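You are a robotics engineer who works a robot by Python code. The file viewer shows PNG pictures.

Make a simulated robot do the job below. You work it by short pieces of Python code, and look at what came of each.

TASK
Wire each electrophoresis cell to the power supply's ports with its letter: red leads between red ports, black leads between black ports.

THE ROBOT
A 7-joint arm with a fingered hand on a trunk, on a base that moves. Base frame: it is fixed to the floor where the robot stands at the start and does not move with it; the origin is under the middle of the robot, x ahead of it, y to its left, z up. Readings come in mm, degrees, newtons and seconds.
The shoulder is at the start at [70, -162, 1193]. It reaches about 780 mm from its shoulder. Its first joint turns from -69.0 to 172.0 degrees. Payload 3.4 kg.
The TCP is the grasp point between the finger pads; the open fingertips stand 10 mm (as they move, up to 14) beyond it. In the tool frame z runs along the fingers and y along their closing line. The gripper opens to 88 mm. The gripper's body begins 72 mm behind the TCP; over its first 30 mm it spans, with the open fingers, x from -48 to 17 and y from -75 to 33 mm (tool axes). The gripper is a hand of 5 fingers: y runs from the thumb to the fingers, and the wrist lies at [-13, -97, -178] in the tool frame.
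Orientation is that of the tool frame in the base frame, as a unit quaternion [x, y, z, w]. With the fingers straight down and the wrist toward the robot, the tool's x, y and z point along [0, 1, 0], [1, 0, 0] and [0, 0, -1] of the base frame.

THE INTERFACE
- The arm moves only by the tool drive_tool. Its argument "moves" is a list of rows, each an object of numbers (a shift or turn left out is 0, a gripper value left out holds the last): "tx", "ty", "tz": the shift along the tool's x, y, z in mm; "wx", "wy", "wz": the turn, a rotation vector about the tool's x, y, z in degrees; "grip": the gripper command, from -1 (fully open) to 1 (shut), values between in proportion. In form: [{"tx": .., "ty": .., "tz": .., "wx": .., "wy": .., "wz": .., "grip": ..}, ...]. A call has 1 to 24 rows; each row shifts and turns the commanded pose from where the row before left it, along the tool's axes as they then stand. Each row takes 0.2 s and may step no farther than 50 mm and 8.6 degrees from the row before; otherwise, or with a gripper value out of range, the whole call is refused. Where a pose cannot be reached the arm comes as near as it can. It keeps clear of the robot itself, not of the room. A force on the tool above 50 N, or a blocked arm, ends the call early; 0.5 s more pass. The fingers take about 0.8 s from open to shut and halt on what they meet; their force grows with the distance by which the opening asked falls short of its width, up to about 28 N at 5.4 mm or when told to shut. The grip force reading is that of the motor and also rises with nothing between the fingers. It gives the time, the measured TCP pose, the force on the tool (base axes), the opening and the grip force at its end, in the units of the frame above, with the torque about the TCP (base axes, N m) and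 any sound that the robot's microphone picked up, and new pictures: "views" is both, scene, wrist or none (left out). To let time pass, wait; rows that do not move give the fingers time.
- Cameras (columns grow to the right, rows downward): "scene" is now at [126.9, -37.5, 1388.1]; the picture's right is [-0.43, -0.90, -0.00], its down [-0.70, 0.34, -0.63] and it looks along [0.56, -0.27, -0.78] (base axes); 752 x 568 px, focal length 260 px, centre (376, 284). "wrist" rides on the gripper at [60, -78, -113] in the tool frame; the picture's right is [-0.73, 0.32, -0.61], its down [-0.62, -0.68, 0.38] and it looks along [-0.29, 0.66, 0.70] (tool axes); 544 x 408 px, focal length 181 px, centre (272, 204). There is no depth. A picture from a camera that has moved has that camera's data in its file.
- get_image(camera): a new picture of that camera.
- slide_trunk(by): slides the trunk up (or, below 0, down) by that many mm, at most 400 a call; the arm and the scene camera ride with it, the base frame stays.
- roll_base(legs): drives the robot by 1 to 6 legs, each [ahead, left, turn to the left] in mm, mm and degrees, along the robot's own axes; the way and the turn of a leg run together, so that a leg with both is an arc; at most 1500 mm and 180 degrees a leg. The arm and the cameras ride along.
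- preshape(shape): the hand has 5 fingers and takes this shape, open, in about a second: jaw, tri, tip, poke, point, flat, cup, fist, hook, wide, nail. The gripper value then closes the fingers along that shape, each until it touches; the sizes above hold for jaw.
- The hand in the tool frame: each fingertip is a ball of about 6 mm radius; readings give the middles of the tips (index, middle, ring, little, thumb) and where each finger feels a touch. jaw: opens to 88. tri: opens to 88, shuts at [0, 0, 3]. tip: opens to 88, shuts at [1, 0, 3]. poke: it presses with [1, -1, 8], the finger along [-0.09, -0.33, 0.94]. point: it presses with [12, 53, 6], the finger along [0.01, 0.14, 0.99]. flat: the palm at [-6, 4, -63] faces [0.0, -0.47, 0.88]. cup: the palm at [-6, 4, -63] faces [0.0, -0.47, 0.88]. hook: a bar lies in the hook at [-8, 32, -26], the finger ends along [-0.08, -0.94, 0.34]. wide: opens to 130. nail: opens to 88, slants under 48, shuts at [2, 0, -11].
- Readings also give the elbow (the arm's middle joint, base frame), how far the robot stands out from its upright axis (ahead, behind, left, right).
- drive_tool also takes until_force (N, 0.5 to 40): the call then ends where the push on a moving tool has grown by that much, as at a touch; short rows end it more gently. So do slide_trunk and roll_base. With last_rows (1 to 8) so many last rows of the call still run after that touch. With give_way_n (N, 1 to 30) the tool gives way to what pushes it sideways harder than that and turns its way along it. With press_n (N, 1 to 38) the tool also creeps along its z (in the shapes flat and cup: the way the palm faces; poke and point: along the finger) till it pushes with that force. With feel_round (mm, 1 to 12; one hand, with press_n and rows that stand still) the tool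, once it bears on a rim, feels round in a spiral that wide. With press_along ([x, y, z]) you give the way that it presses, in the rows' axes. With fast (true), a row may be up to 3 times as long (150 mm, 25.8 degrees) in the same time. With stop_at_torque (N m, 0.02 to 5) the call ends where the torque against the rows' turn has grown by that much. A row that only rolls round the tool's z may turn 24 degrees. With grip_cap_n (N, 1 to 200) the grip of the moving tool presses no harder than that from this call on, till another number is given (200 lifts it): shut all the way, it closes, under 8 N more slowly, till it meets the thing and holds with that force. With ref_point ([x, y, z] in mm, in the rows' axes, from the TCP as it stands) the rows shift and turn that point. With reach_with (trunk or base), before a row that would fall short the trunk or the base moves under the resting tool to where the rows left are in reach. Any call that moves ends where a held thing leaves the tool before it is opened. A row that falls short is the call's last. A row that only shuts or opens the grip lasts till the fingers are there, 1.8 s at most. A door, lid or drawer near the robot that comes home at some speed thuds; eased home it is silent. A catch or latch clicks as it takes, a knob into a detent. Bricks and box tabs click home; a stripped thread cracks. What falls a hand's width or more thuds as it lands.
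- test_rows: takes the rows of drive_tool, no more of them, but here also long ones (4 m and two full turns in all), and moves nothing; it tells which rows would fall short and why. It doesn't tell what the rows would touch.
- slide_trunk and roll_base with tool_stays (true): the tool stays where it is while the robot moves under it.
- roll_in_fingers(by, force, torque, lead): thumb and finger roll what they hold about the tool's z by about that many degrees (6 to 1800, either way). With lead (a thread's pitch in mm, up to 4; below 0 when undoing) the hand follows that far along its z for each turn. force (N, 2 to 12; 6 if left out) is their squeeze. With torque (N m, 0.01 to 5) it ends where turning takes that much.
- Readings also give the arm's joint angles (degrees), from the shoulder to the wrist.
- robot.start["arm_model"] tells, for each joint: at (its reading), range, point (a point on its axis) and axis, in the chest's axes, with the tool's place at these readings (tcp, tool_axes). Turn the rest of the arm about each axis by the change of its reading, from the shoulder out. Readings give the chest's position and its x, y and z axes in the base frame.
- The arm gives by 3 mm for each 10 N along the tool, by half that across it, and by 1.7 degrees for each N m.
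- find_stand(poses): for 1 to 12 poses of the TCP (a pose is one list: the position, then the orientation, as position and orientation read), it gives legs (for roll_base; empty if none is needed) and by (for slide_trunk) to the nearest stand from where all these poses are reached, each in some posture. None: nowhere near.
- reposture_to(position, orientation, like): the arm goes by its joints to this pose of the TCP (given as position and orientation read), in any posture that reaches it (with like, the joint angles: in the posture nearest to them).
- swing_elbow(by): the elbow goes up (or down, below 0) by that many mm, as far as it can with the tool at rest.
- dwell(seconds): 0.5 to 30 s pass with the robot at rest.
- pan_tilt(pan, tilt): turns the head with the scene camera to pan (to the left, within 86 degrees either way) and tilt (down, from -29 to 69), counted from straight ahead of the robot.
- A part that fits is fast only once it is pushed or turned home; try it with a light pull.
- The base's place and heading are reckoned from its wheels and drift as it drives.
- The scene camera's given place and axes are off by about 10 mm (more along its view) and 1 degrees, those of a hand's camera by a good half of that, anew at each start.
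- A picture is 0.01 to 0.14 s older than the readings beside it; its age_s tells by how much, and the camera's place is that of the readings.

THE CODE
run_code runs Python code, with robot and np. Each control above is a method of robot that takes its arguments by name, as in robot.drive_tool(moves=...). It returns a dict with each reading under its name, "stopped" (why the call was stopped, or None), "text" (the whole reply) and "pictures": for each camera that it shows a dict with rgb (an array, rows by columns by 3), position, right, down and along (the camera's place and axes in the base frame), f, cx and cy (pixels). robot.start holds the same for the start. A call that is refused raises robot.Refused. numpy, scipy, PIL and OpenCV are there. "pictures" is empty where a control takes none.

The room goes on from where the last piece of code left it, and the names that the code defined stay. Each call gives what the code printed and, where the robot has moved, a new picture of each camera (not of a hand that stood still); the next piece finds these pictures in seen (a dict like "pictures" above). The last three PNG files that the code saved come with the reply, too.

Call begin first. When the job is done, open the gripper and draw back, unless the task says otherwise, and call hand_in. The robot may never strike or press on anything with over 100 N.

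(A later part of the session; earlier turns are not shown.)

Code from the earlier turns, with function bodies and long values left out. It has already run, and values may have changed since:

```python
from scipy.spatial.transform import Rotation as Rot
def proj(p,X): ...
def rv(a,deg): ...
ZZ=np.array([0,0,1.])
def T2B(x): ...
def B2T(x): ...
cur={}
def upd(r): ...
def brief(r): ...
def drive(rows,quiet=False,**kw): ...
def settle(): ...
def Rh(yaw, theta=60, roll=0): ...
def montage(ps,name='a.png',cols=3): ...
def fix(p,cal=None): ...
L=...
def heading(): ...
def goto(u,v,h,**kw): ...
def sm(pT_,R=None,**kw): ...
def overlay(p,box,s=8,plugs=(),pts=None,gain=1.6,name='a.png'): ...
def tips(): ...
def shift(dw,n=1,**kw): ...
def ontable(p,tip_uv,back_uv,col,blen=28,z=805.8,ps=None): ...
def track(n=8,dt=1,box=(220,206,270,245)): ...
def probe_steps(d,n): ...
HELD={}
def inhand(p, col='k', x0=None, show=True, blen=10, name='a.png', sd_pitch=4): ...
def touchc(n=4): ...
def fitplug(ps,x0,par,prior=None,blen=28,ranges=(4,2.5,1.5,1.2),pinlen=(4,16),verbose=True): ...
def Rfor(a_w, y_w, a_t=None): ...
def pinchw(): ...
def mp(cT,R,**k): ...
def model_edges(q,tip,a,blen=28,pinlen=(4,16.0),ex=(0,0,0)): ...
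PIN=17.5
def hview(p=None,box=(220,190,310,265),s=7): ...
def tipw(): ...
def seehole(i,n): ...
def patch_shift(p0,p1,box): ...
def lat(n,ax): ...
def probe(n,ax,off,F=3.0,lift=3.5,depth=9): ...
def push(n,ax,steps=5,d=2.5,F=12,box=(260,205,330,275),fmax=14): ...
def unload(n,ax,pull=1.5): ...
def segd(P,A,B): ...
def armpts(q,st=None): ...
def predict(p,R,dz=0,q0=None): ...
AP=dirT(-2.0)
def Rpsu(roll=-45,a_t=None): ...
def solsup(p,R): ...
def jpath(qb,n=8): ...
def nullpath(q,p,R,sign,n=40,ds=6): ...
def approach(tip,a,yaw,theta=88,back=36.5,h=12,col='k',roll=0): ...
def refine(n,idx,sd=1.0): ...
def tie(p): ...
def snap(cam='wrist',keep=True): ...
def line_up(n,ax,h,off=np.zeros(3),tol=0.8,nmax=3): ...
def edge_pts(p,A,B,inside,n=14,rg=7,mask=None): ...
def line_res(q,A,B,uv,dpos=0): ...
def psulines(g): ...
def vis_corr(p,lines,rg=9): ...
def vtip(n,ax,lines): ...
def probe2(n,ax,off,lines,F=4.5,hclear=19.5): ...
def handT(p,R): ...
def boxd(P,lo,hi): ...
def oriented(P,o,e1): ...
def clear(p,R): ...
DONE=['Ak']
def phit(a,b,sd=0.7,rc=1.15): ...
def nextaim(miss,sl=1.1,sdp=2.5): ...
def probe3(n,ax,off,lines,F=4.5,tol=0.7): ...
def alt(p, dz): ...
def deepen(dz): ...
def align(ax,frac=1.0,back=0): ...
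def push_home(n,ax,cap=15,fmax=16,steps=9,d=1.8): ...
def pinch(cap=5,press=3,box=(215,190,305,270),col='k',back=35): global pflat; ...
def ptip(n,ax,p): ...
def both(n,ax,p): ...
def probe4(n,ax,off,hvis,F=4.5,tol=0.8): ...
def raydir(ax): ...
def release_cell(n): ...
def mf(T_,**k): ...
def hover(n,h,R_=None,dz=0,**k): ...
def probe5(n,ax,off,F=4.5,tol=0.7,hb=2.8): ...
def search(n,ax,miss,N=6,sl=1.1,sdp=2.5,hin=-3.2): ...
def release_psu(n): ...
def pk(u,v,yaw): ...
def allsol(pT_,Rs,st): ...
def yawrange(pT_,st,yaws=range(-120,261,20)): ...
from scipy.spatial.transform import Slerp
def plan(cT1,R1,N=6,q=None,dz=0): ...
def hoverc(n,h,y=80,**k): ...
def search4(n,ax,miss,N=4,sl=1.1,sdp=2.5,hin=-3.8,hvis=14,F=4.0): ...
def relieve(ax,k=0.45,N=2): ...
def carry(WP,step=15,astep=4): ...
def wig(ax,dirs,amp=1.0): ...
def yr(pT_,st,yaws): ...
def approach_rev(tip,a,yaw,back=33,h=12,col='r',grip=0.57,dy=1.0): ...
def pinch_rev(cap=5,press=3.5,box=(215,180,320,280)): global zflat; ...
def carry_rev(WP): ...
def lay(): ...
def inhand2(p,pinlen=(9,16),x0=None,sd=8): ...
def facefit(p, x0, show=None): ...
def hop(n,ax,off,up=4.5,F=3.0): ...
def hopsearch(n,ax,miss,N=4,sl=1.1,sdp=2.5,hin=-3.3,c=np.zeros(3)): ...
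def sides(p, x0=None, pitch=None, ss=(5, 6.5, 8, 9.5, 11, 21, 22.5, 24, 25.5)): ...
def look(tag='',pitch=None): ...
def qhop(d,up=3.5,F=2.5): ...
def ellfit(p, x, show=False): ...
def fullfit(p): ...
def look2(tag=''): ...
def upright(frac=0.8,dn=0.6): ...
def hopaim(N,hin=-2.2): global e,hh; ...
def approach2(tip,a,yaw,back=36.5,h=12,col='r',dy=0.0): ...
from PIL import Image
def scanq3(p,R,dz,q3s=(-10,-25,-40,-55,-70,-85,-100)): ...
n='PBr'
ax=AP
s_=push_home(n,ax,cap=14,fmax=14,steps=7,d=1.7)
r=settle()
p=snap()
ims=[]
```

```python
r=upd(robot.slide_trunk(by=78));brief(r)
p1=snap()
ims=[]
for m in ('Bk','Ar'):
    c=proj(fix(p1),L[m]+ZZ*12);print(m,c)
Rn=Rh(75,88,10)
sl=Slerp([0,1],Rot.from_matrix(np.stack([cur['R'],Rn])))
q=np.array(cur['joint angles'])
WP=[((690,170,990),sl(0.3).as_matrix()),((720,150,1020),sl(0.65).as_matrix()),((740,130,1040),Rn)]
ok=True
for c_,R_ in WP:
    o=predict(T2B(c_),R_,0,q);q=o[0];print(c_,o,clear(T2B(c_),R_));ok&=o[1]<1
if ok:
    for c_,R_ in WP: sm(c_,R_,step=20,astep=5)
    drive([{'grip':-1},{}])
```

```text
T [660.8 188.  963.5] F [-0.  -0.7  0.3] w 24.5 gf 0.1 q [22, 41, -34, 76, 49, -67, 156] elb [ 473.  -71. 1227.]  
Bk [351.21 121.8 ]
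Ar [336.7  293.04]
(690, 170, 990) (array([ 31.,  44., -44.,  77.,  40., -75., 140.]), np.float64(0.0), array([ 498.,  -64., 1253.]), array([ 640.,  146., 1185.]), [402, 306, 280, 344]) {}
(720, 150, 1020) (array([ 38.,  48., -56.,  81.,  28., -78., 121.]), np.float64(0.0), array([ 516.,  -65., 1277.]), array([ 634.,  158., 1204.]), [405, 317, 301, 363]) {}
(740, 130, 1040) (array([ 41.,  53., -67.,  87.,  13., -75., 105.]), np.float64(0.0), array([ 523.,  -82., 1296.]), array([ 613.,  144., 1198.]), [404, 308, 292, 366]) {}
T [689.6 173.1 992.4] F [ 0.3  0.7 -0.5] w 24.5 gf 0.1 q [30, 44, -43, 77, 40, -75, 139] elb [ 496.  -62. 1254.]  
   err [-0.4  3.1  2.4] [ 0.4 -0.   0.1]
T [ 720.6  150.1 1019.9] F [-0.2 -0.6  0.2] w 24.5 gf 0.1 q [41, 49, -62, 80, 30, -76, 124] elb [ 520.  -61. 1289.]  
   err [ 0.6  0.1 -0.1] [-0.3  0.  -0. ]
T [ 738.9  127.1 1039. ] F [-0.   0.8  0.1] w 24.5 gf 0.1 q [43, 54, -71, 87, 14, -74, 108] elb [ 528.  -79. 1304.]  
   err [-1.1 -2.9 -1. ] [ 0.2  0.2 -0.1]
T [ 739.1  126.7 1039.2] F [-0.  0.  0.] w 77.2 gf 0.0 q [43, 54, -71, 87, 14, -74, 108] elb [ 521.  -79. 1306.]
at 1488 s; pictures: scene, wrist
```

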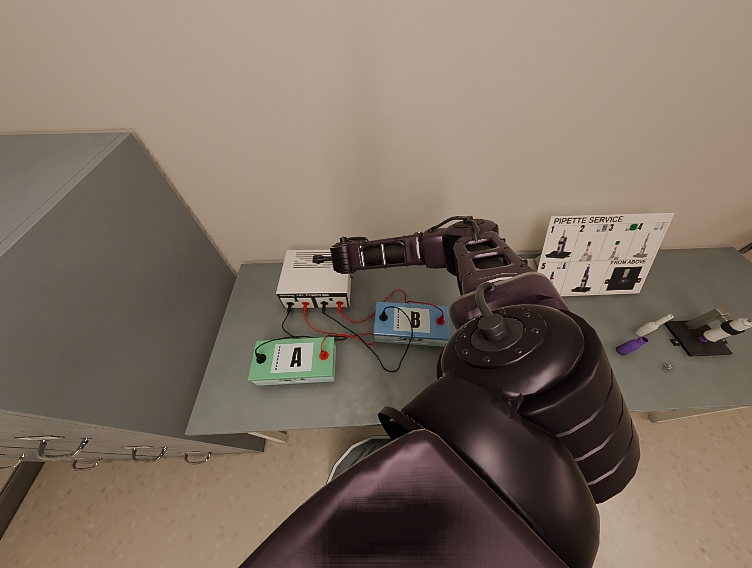

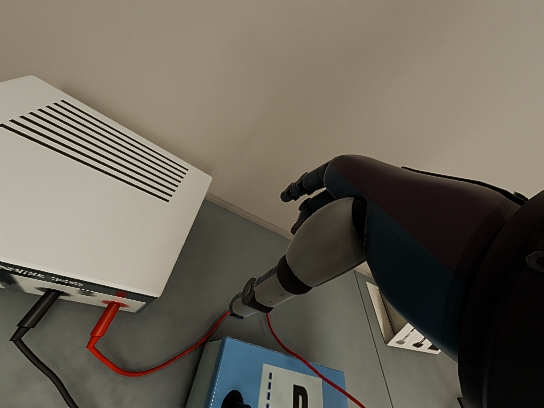

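```python
print(B2T(cur['chest position']),heading())
r=goto(-40,69,heading());settle()
ps_=snap('scene');pw=snap()
q=fix(ps_);c=proj(q,T2B((620,150,850)));print(c)
overlay(ps_,(c[0]-120,c[1]-70,c[0]+120,c[1]+70),6,gain=1.3,name='s.png');
Image.fromarray(robot.start['pictures']['scene']['rgb']).resize((1128,852),Image.LANCZOS).save('start.png')
Image.fromarray(pw['rgb']).resize((1088,816),Image.LANCZOS).save('w.png')
```

```text
[ 103.31   69.34 1448.7 ] 41.67332788585647
T [ 592.8  128.7 1039.2] F [ 0.2 -0.8 -0.8] w 77.2 gf 0.1 q [43, 54, -71, 87, 14, -74, 108] elb [ 378.  -79. 1304.]  
chest [ -44.5    69.75 1449.  ] 41.77651104434199
[353.95 285.7 ]
at 1493 s; pictures: scene, wrist, s.png, start.png, w.png
```

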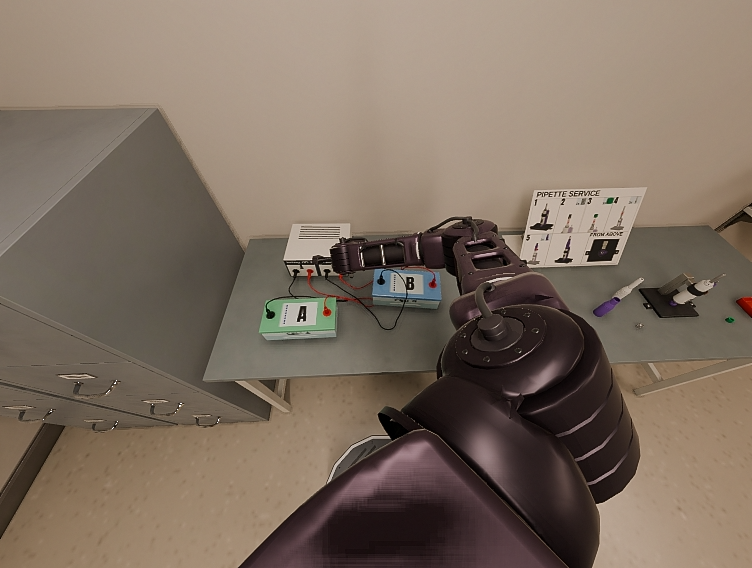

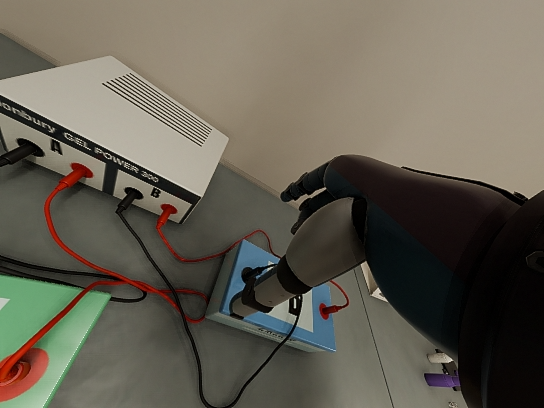

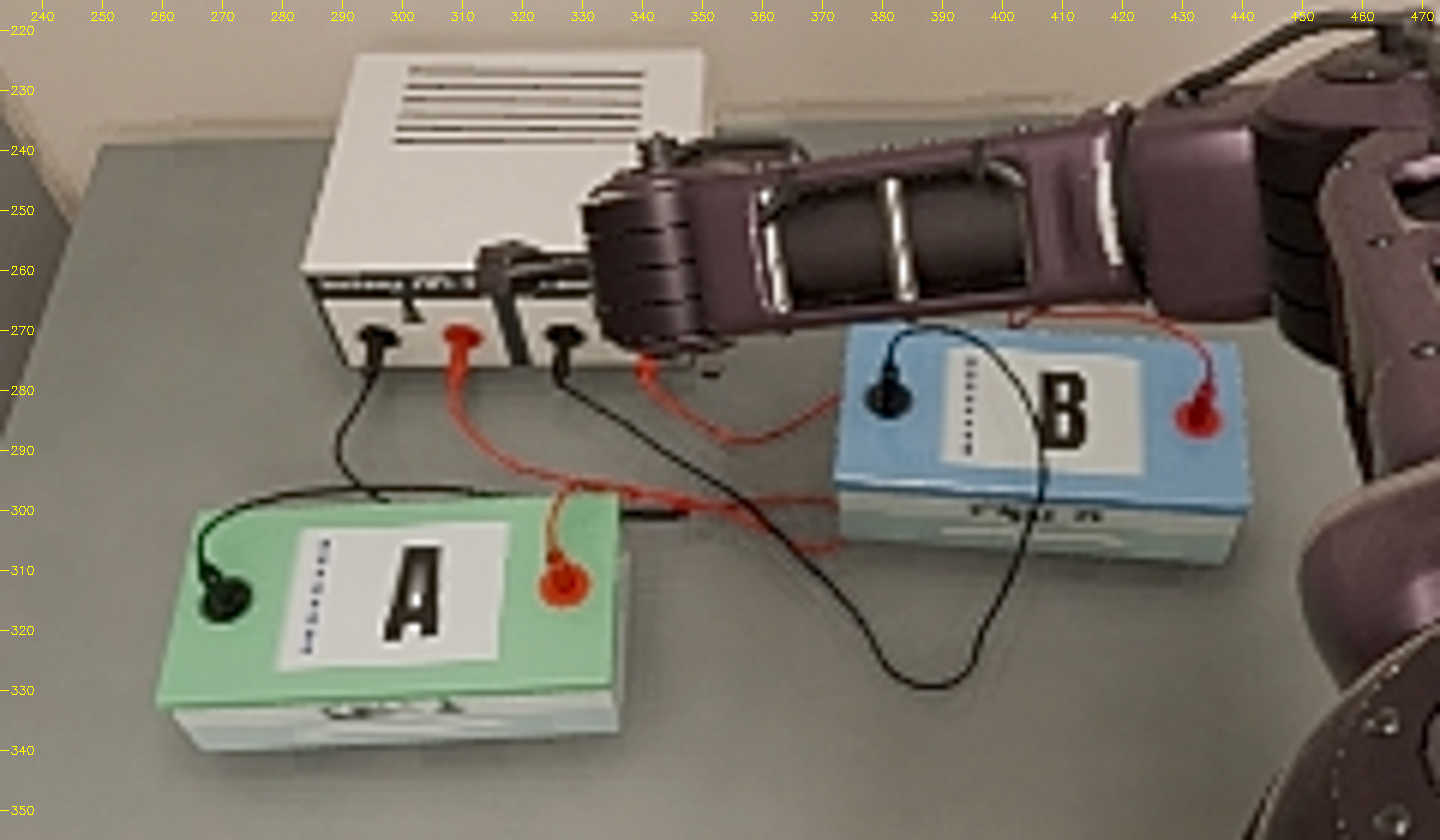

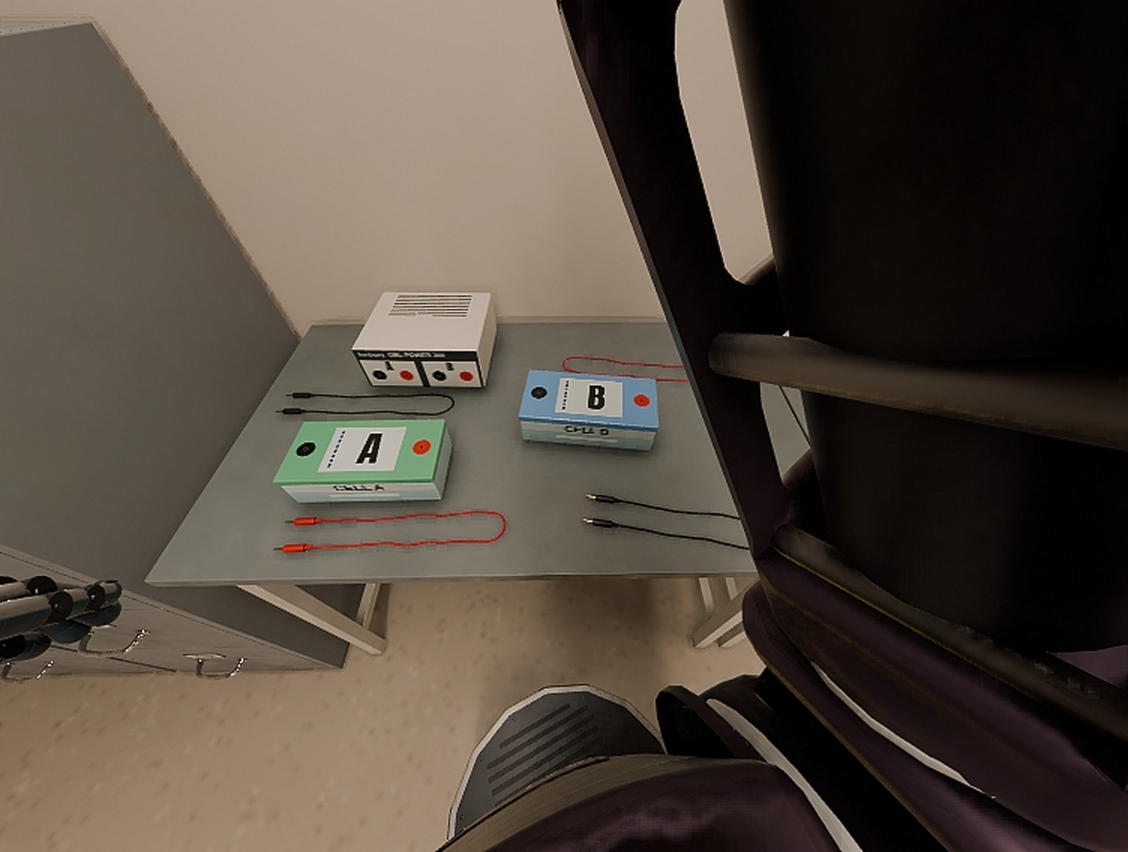

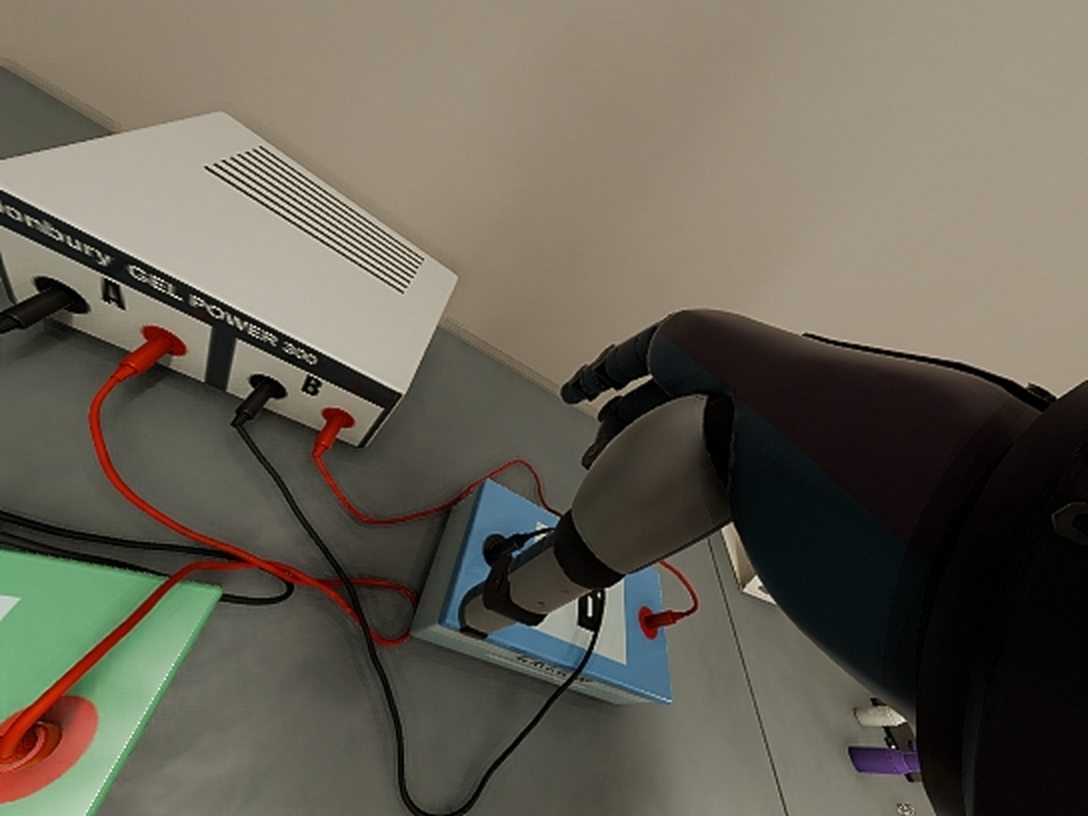

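```python
ims=[];pv=[pw]
r=goto(-170,69,heading());settle();pv.append(snap())
r=goto(-290,69,heading());settle();pv.append(snap())
for m,p in (('Ak',pv[2]),('Ar',pv[2]),('Bk',pv[2]),('Br',pv[0]),('Ak',pv[1]),('Ar',pv[1]),('Bk',pv[0]),('Br',pv[2])):
    c=proj(fix(p),L[m]+ZZ*15);x0,y0=int(np.clip(c[0]-24,0,544-48)),int(np.clip(c[1]-24,0,408-48));print(m,c)
    ims.append(overlay(p,(x0,y0,x0+48,y0+48),8,gain=1.6,name=None))
montage(ims,cols=4)
ps_=snap('scene');c=proj(fix(ps_),T2B((620,150,850)))
overlay(ps_,(c[0]-110,c[1]-60,c[0]+110,c[1]+60),6,gain=1.3,name='s.png');
```

```text
T [ 466.8  126.2 1039.8] F [ 0.   0.1 -0.4] w 77.2 gf 0.0 q [43, 54, -71, 87, 14, -74, 108] elb [ 251.  -80. 1300.]  
chest [-169.24   68.18 1449.2 ] 41.566316890287204
T [ 344.9  125.3 1038.8] F [-0.5 -0.3 -0.4] w 77.2 gf 0.2 q [43, 54, -71, 87, 14, -74, 108] elb [ 131.  -80. 1308.]  
chest [-291.82   70.05 1448.3 ] 41.34515410239706
Ak [-16.1   72.64]
Ar [159.79 160.78]
Bk [259.23 172.89]
Br [330.16 309.38]
Ak [-217.47  118.54]
Ar [114.   224.09]
Bk [253.79 272.54]
Br [310.28 210.49]
at 1501 s; pictures: scene, wrist, a.png, s.png
```

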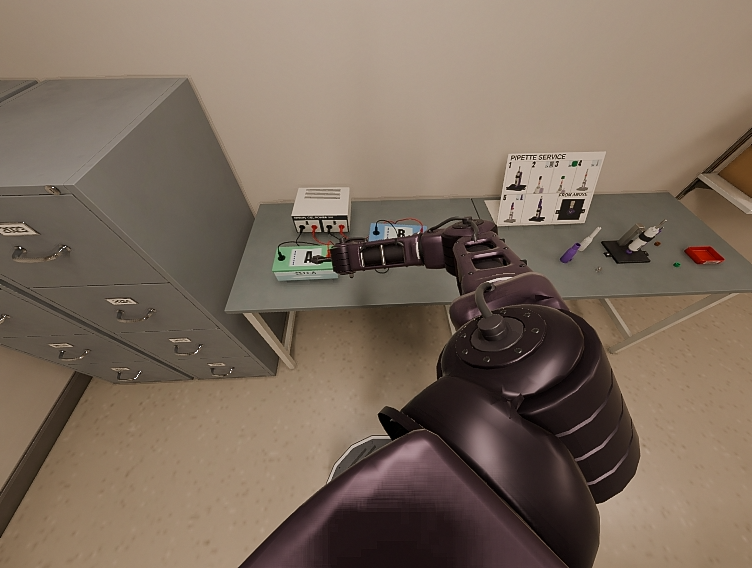

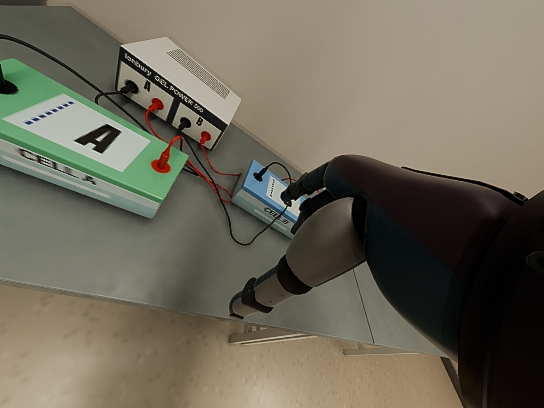

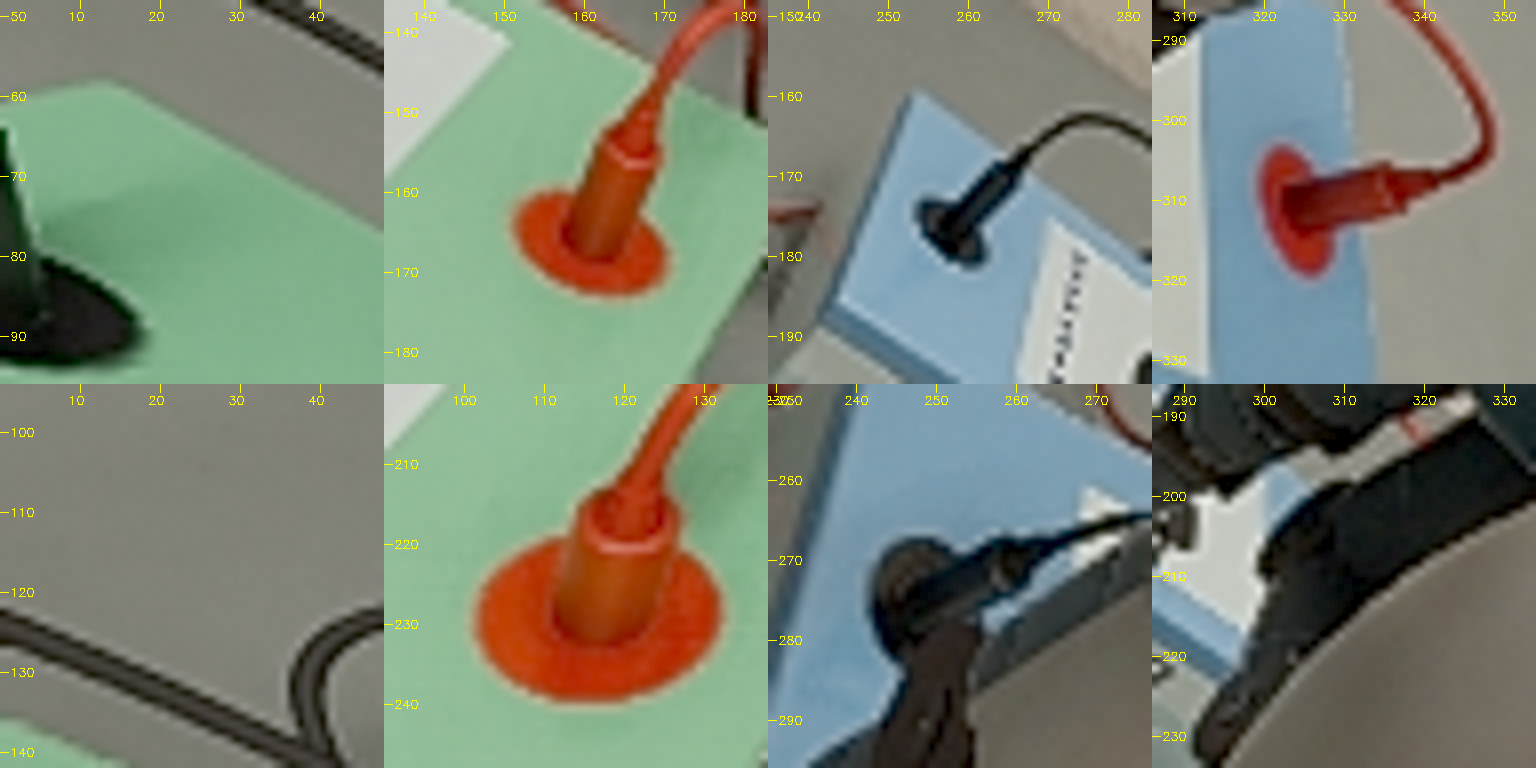

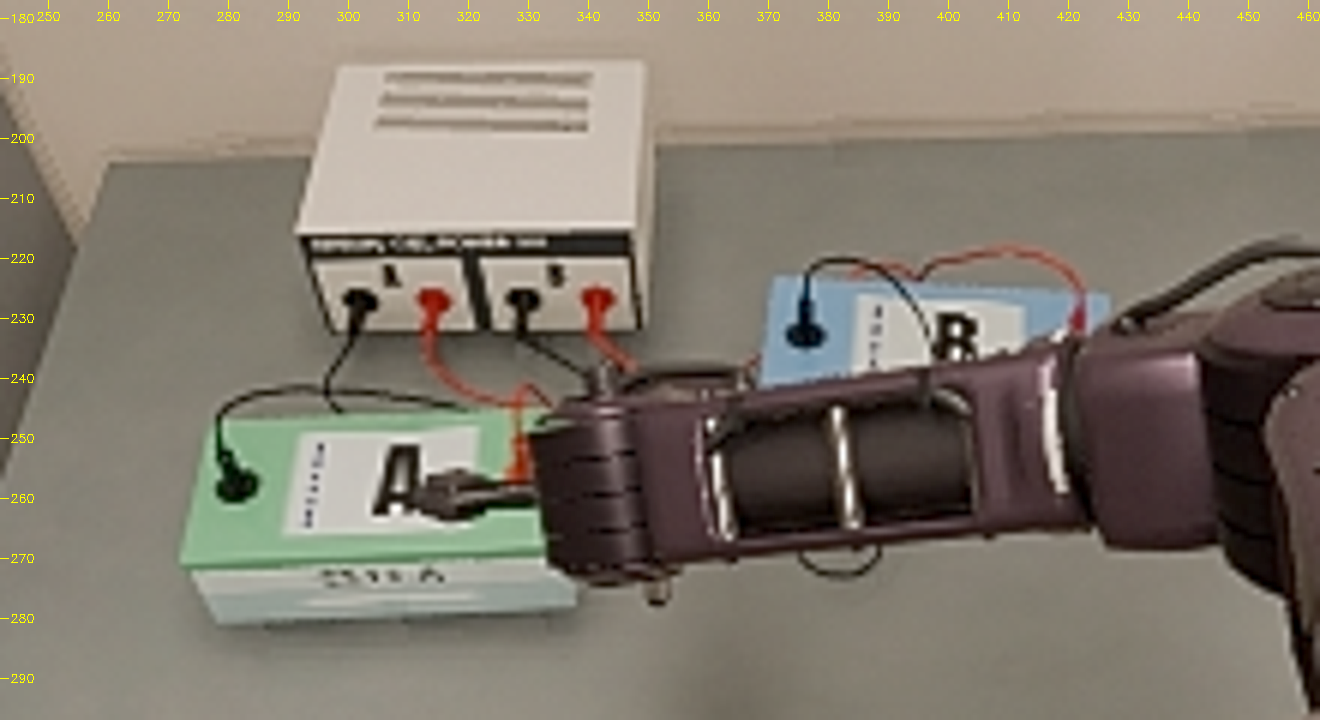

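```python
c_=B2T(cur['p'])+[-15,70,-20];R_=rv(ZZ,18)@cur['R'];print(predict(T2B(c_),R_)[:2])
sm(c_,R_,step=20,astep=5);r=robot.dwell(seconds=3);print(r.get('heard'));p=snap()
ims=[]
for m in ('Ak','Ar','Bk'):
    c=proj(fix(p),L[m]+ZZ*15);x0,y0=int(np.clip(c[0]-26,0,544-52)),int(np.clip(c[1]-26,0,408-52))
    ims.append(overlay(p,(x0,y0,x0+52,y0+52),8,plugs=[(L[m]-ZZ*PIN,-ZZ)] if m=='' else (),gain=2.4,name=None))
montage(ims,cols=3)
Image.fromarray(p['rgb']).resize((1088,816),Image.LANCZOS).save('w.png')
```

```text
(array([ 44.,  48., -75.,  83.,  10., -62.,  99.]), np.float64(0.0))
T [ 328.3  198.1 1020.5] F [-0.6 -0.8  0.3] w 77.2 gf 0.2 q [44, 48, -74, 83, 10, -63, 99] elb [ 128.  -51. 1290.]  
   err [-1.3  2.8  1.6] [-0.1  0.  -0.3]
None
at 1508 s; pictures: scene, wrist, a.png, w.png
```

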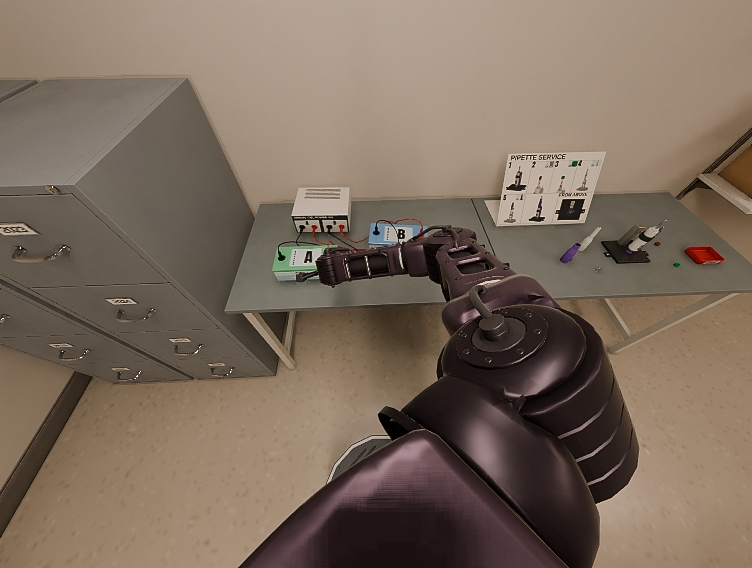

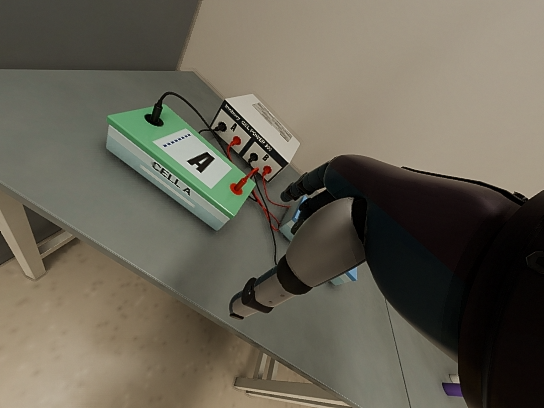

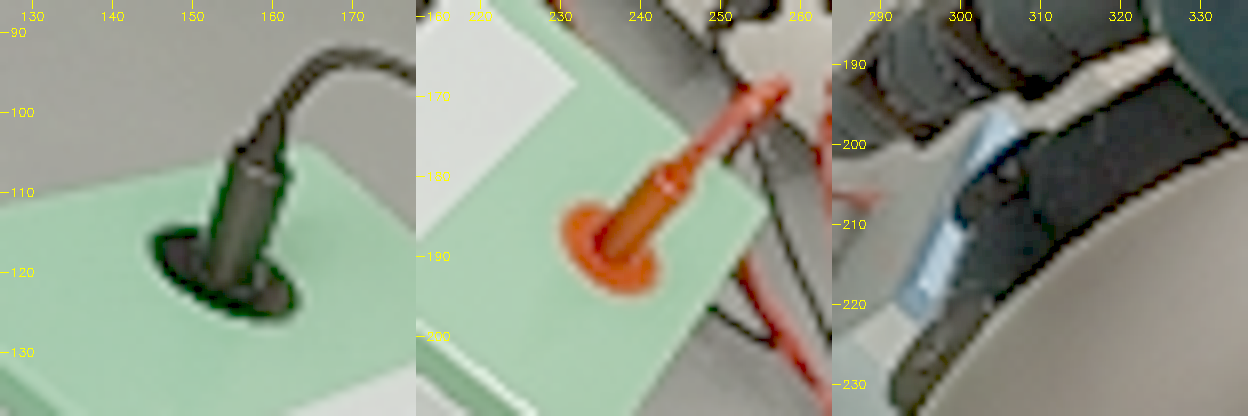

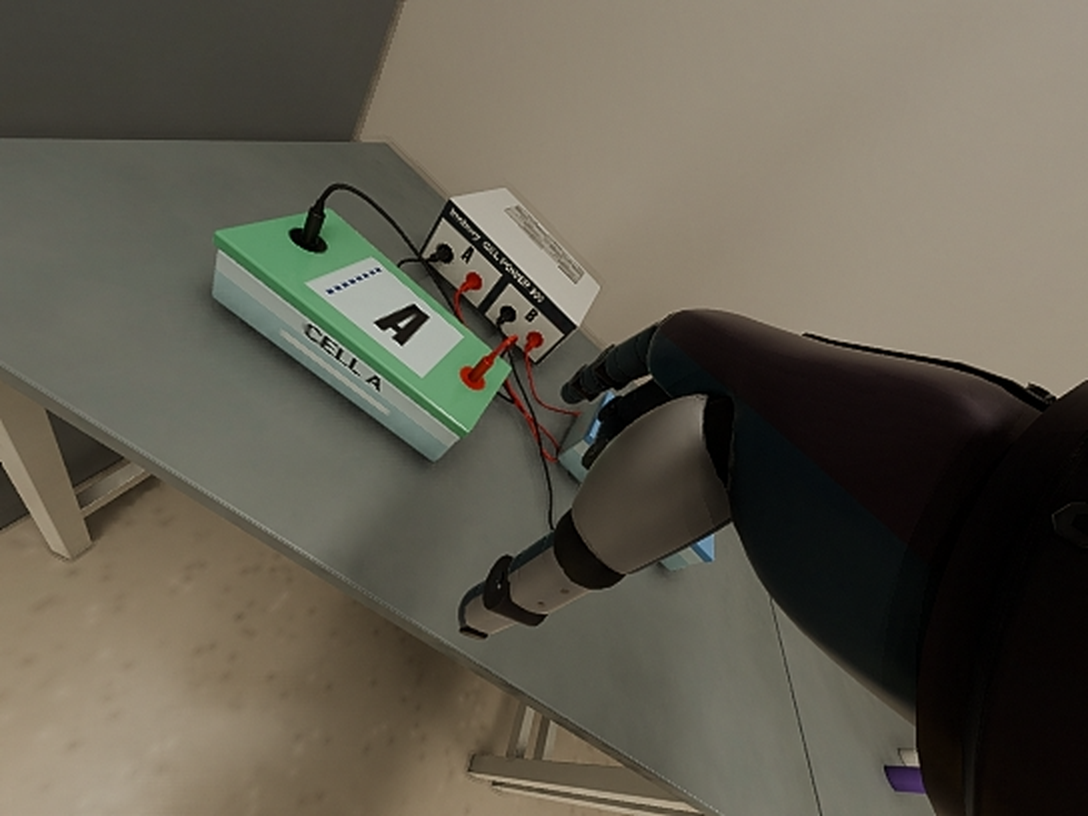

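Request:
hand_in()

```text
Handed in.
```

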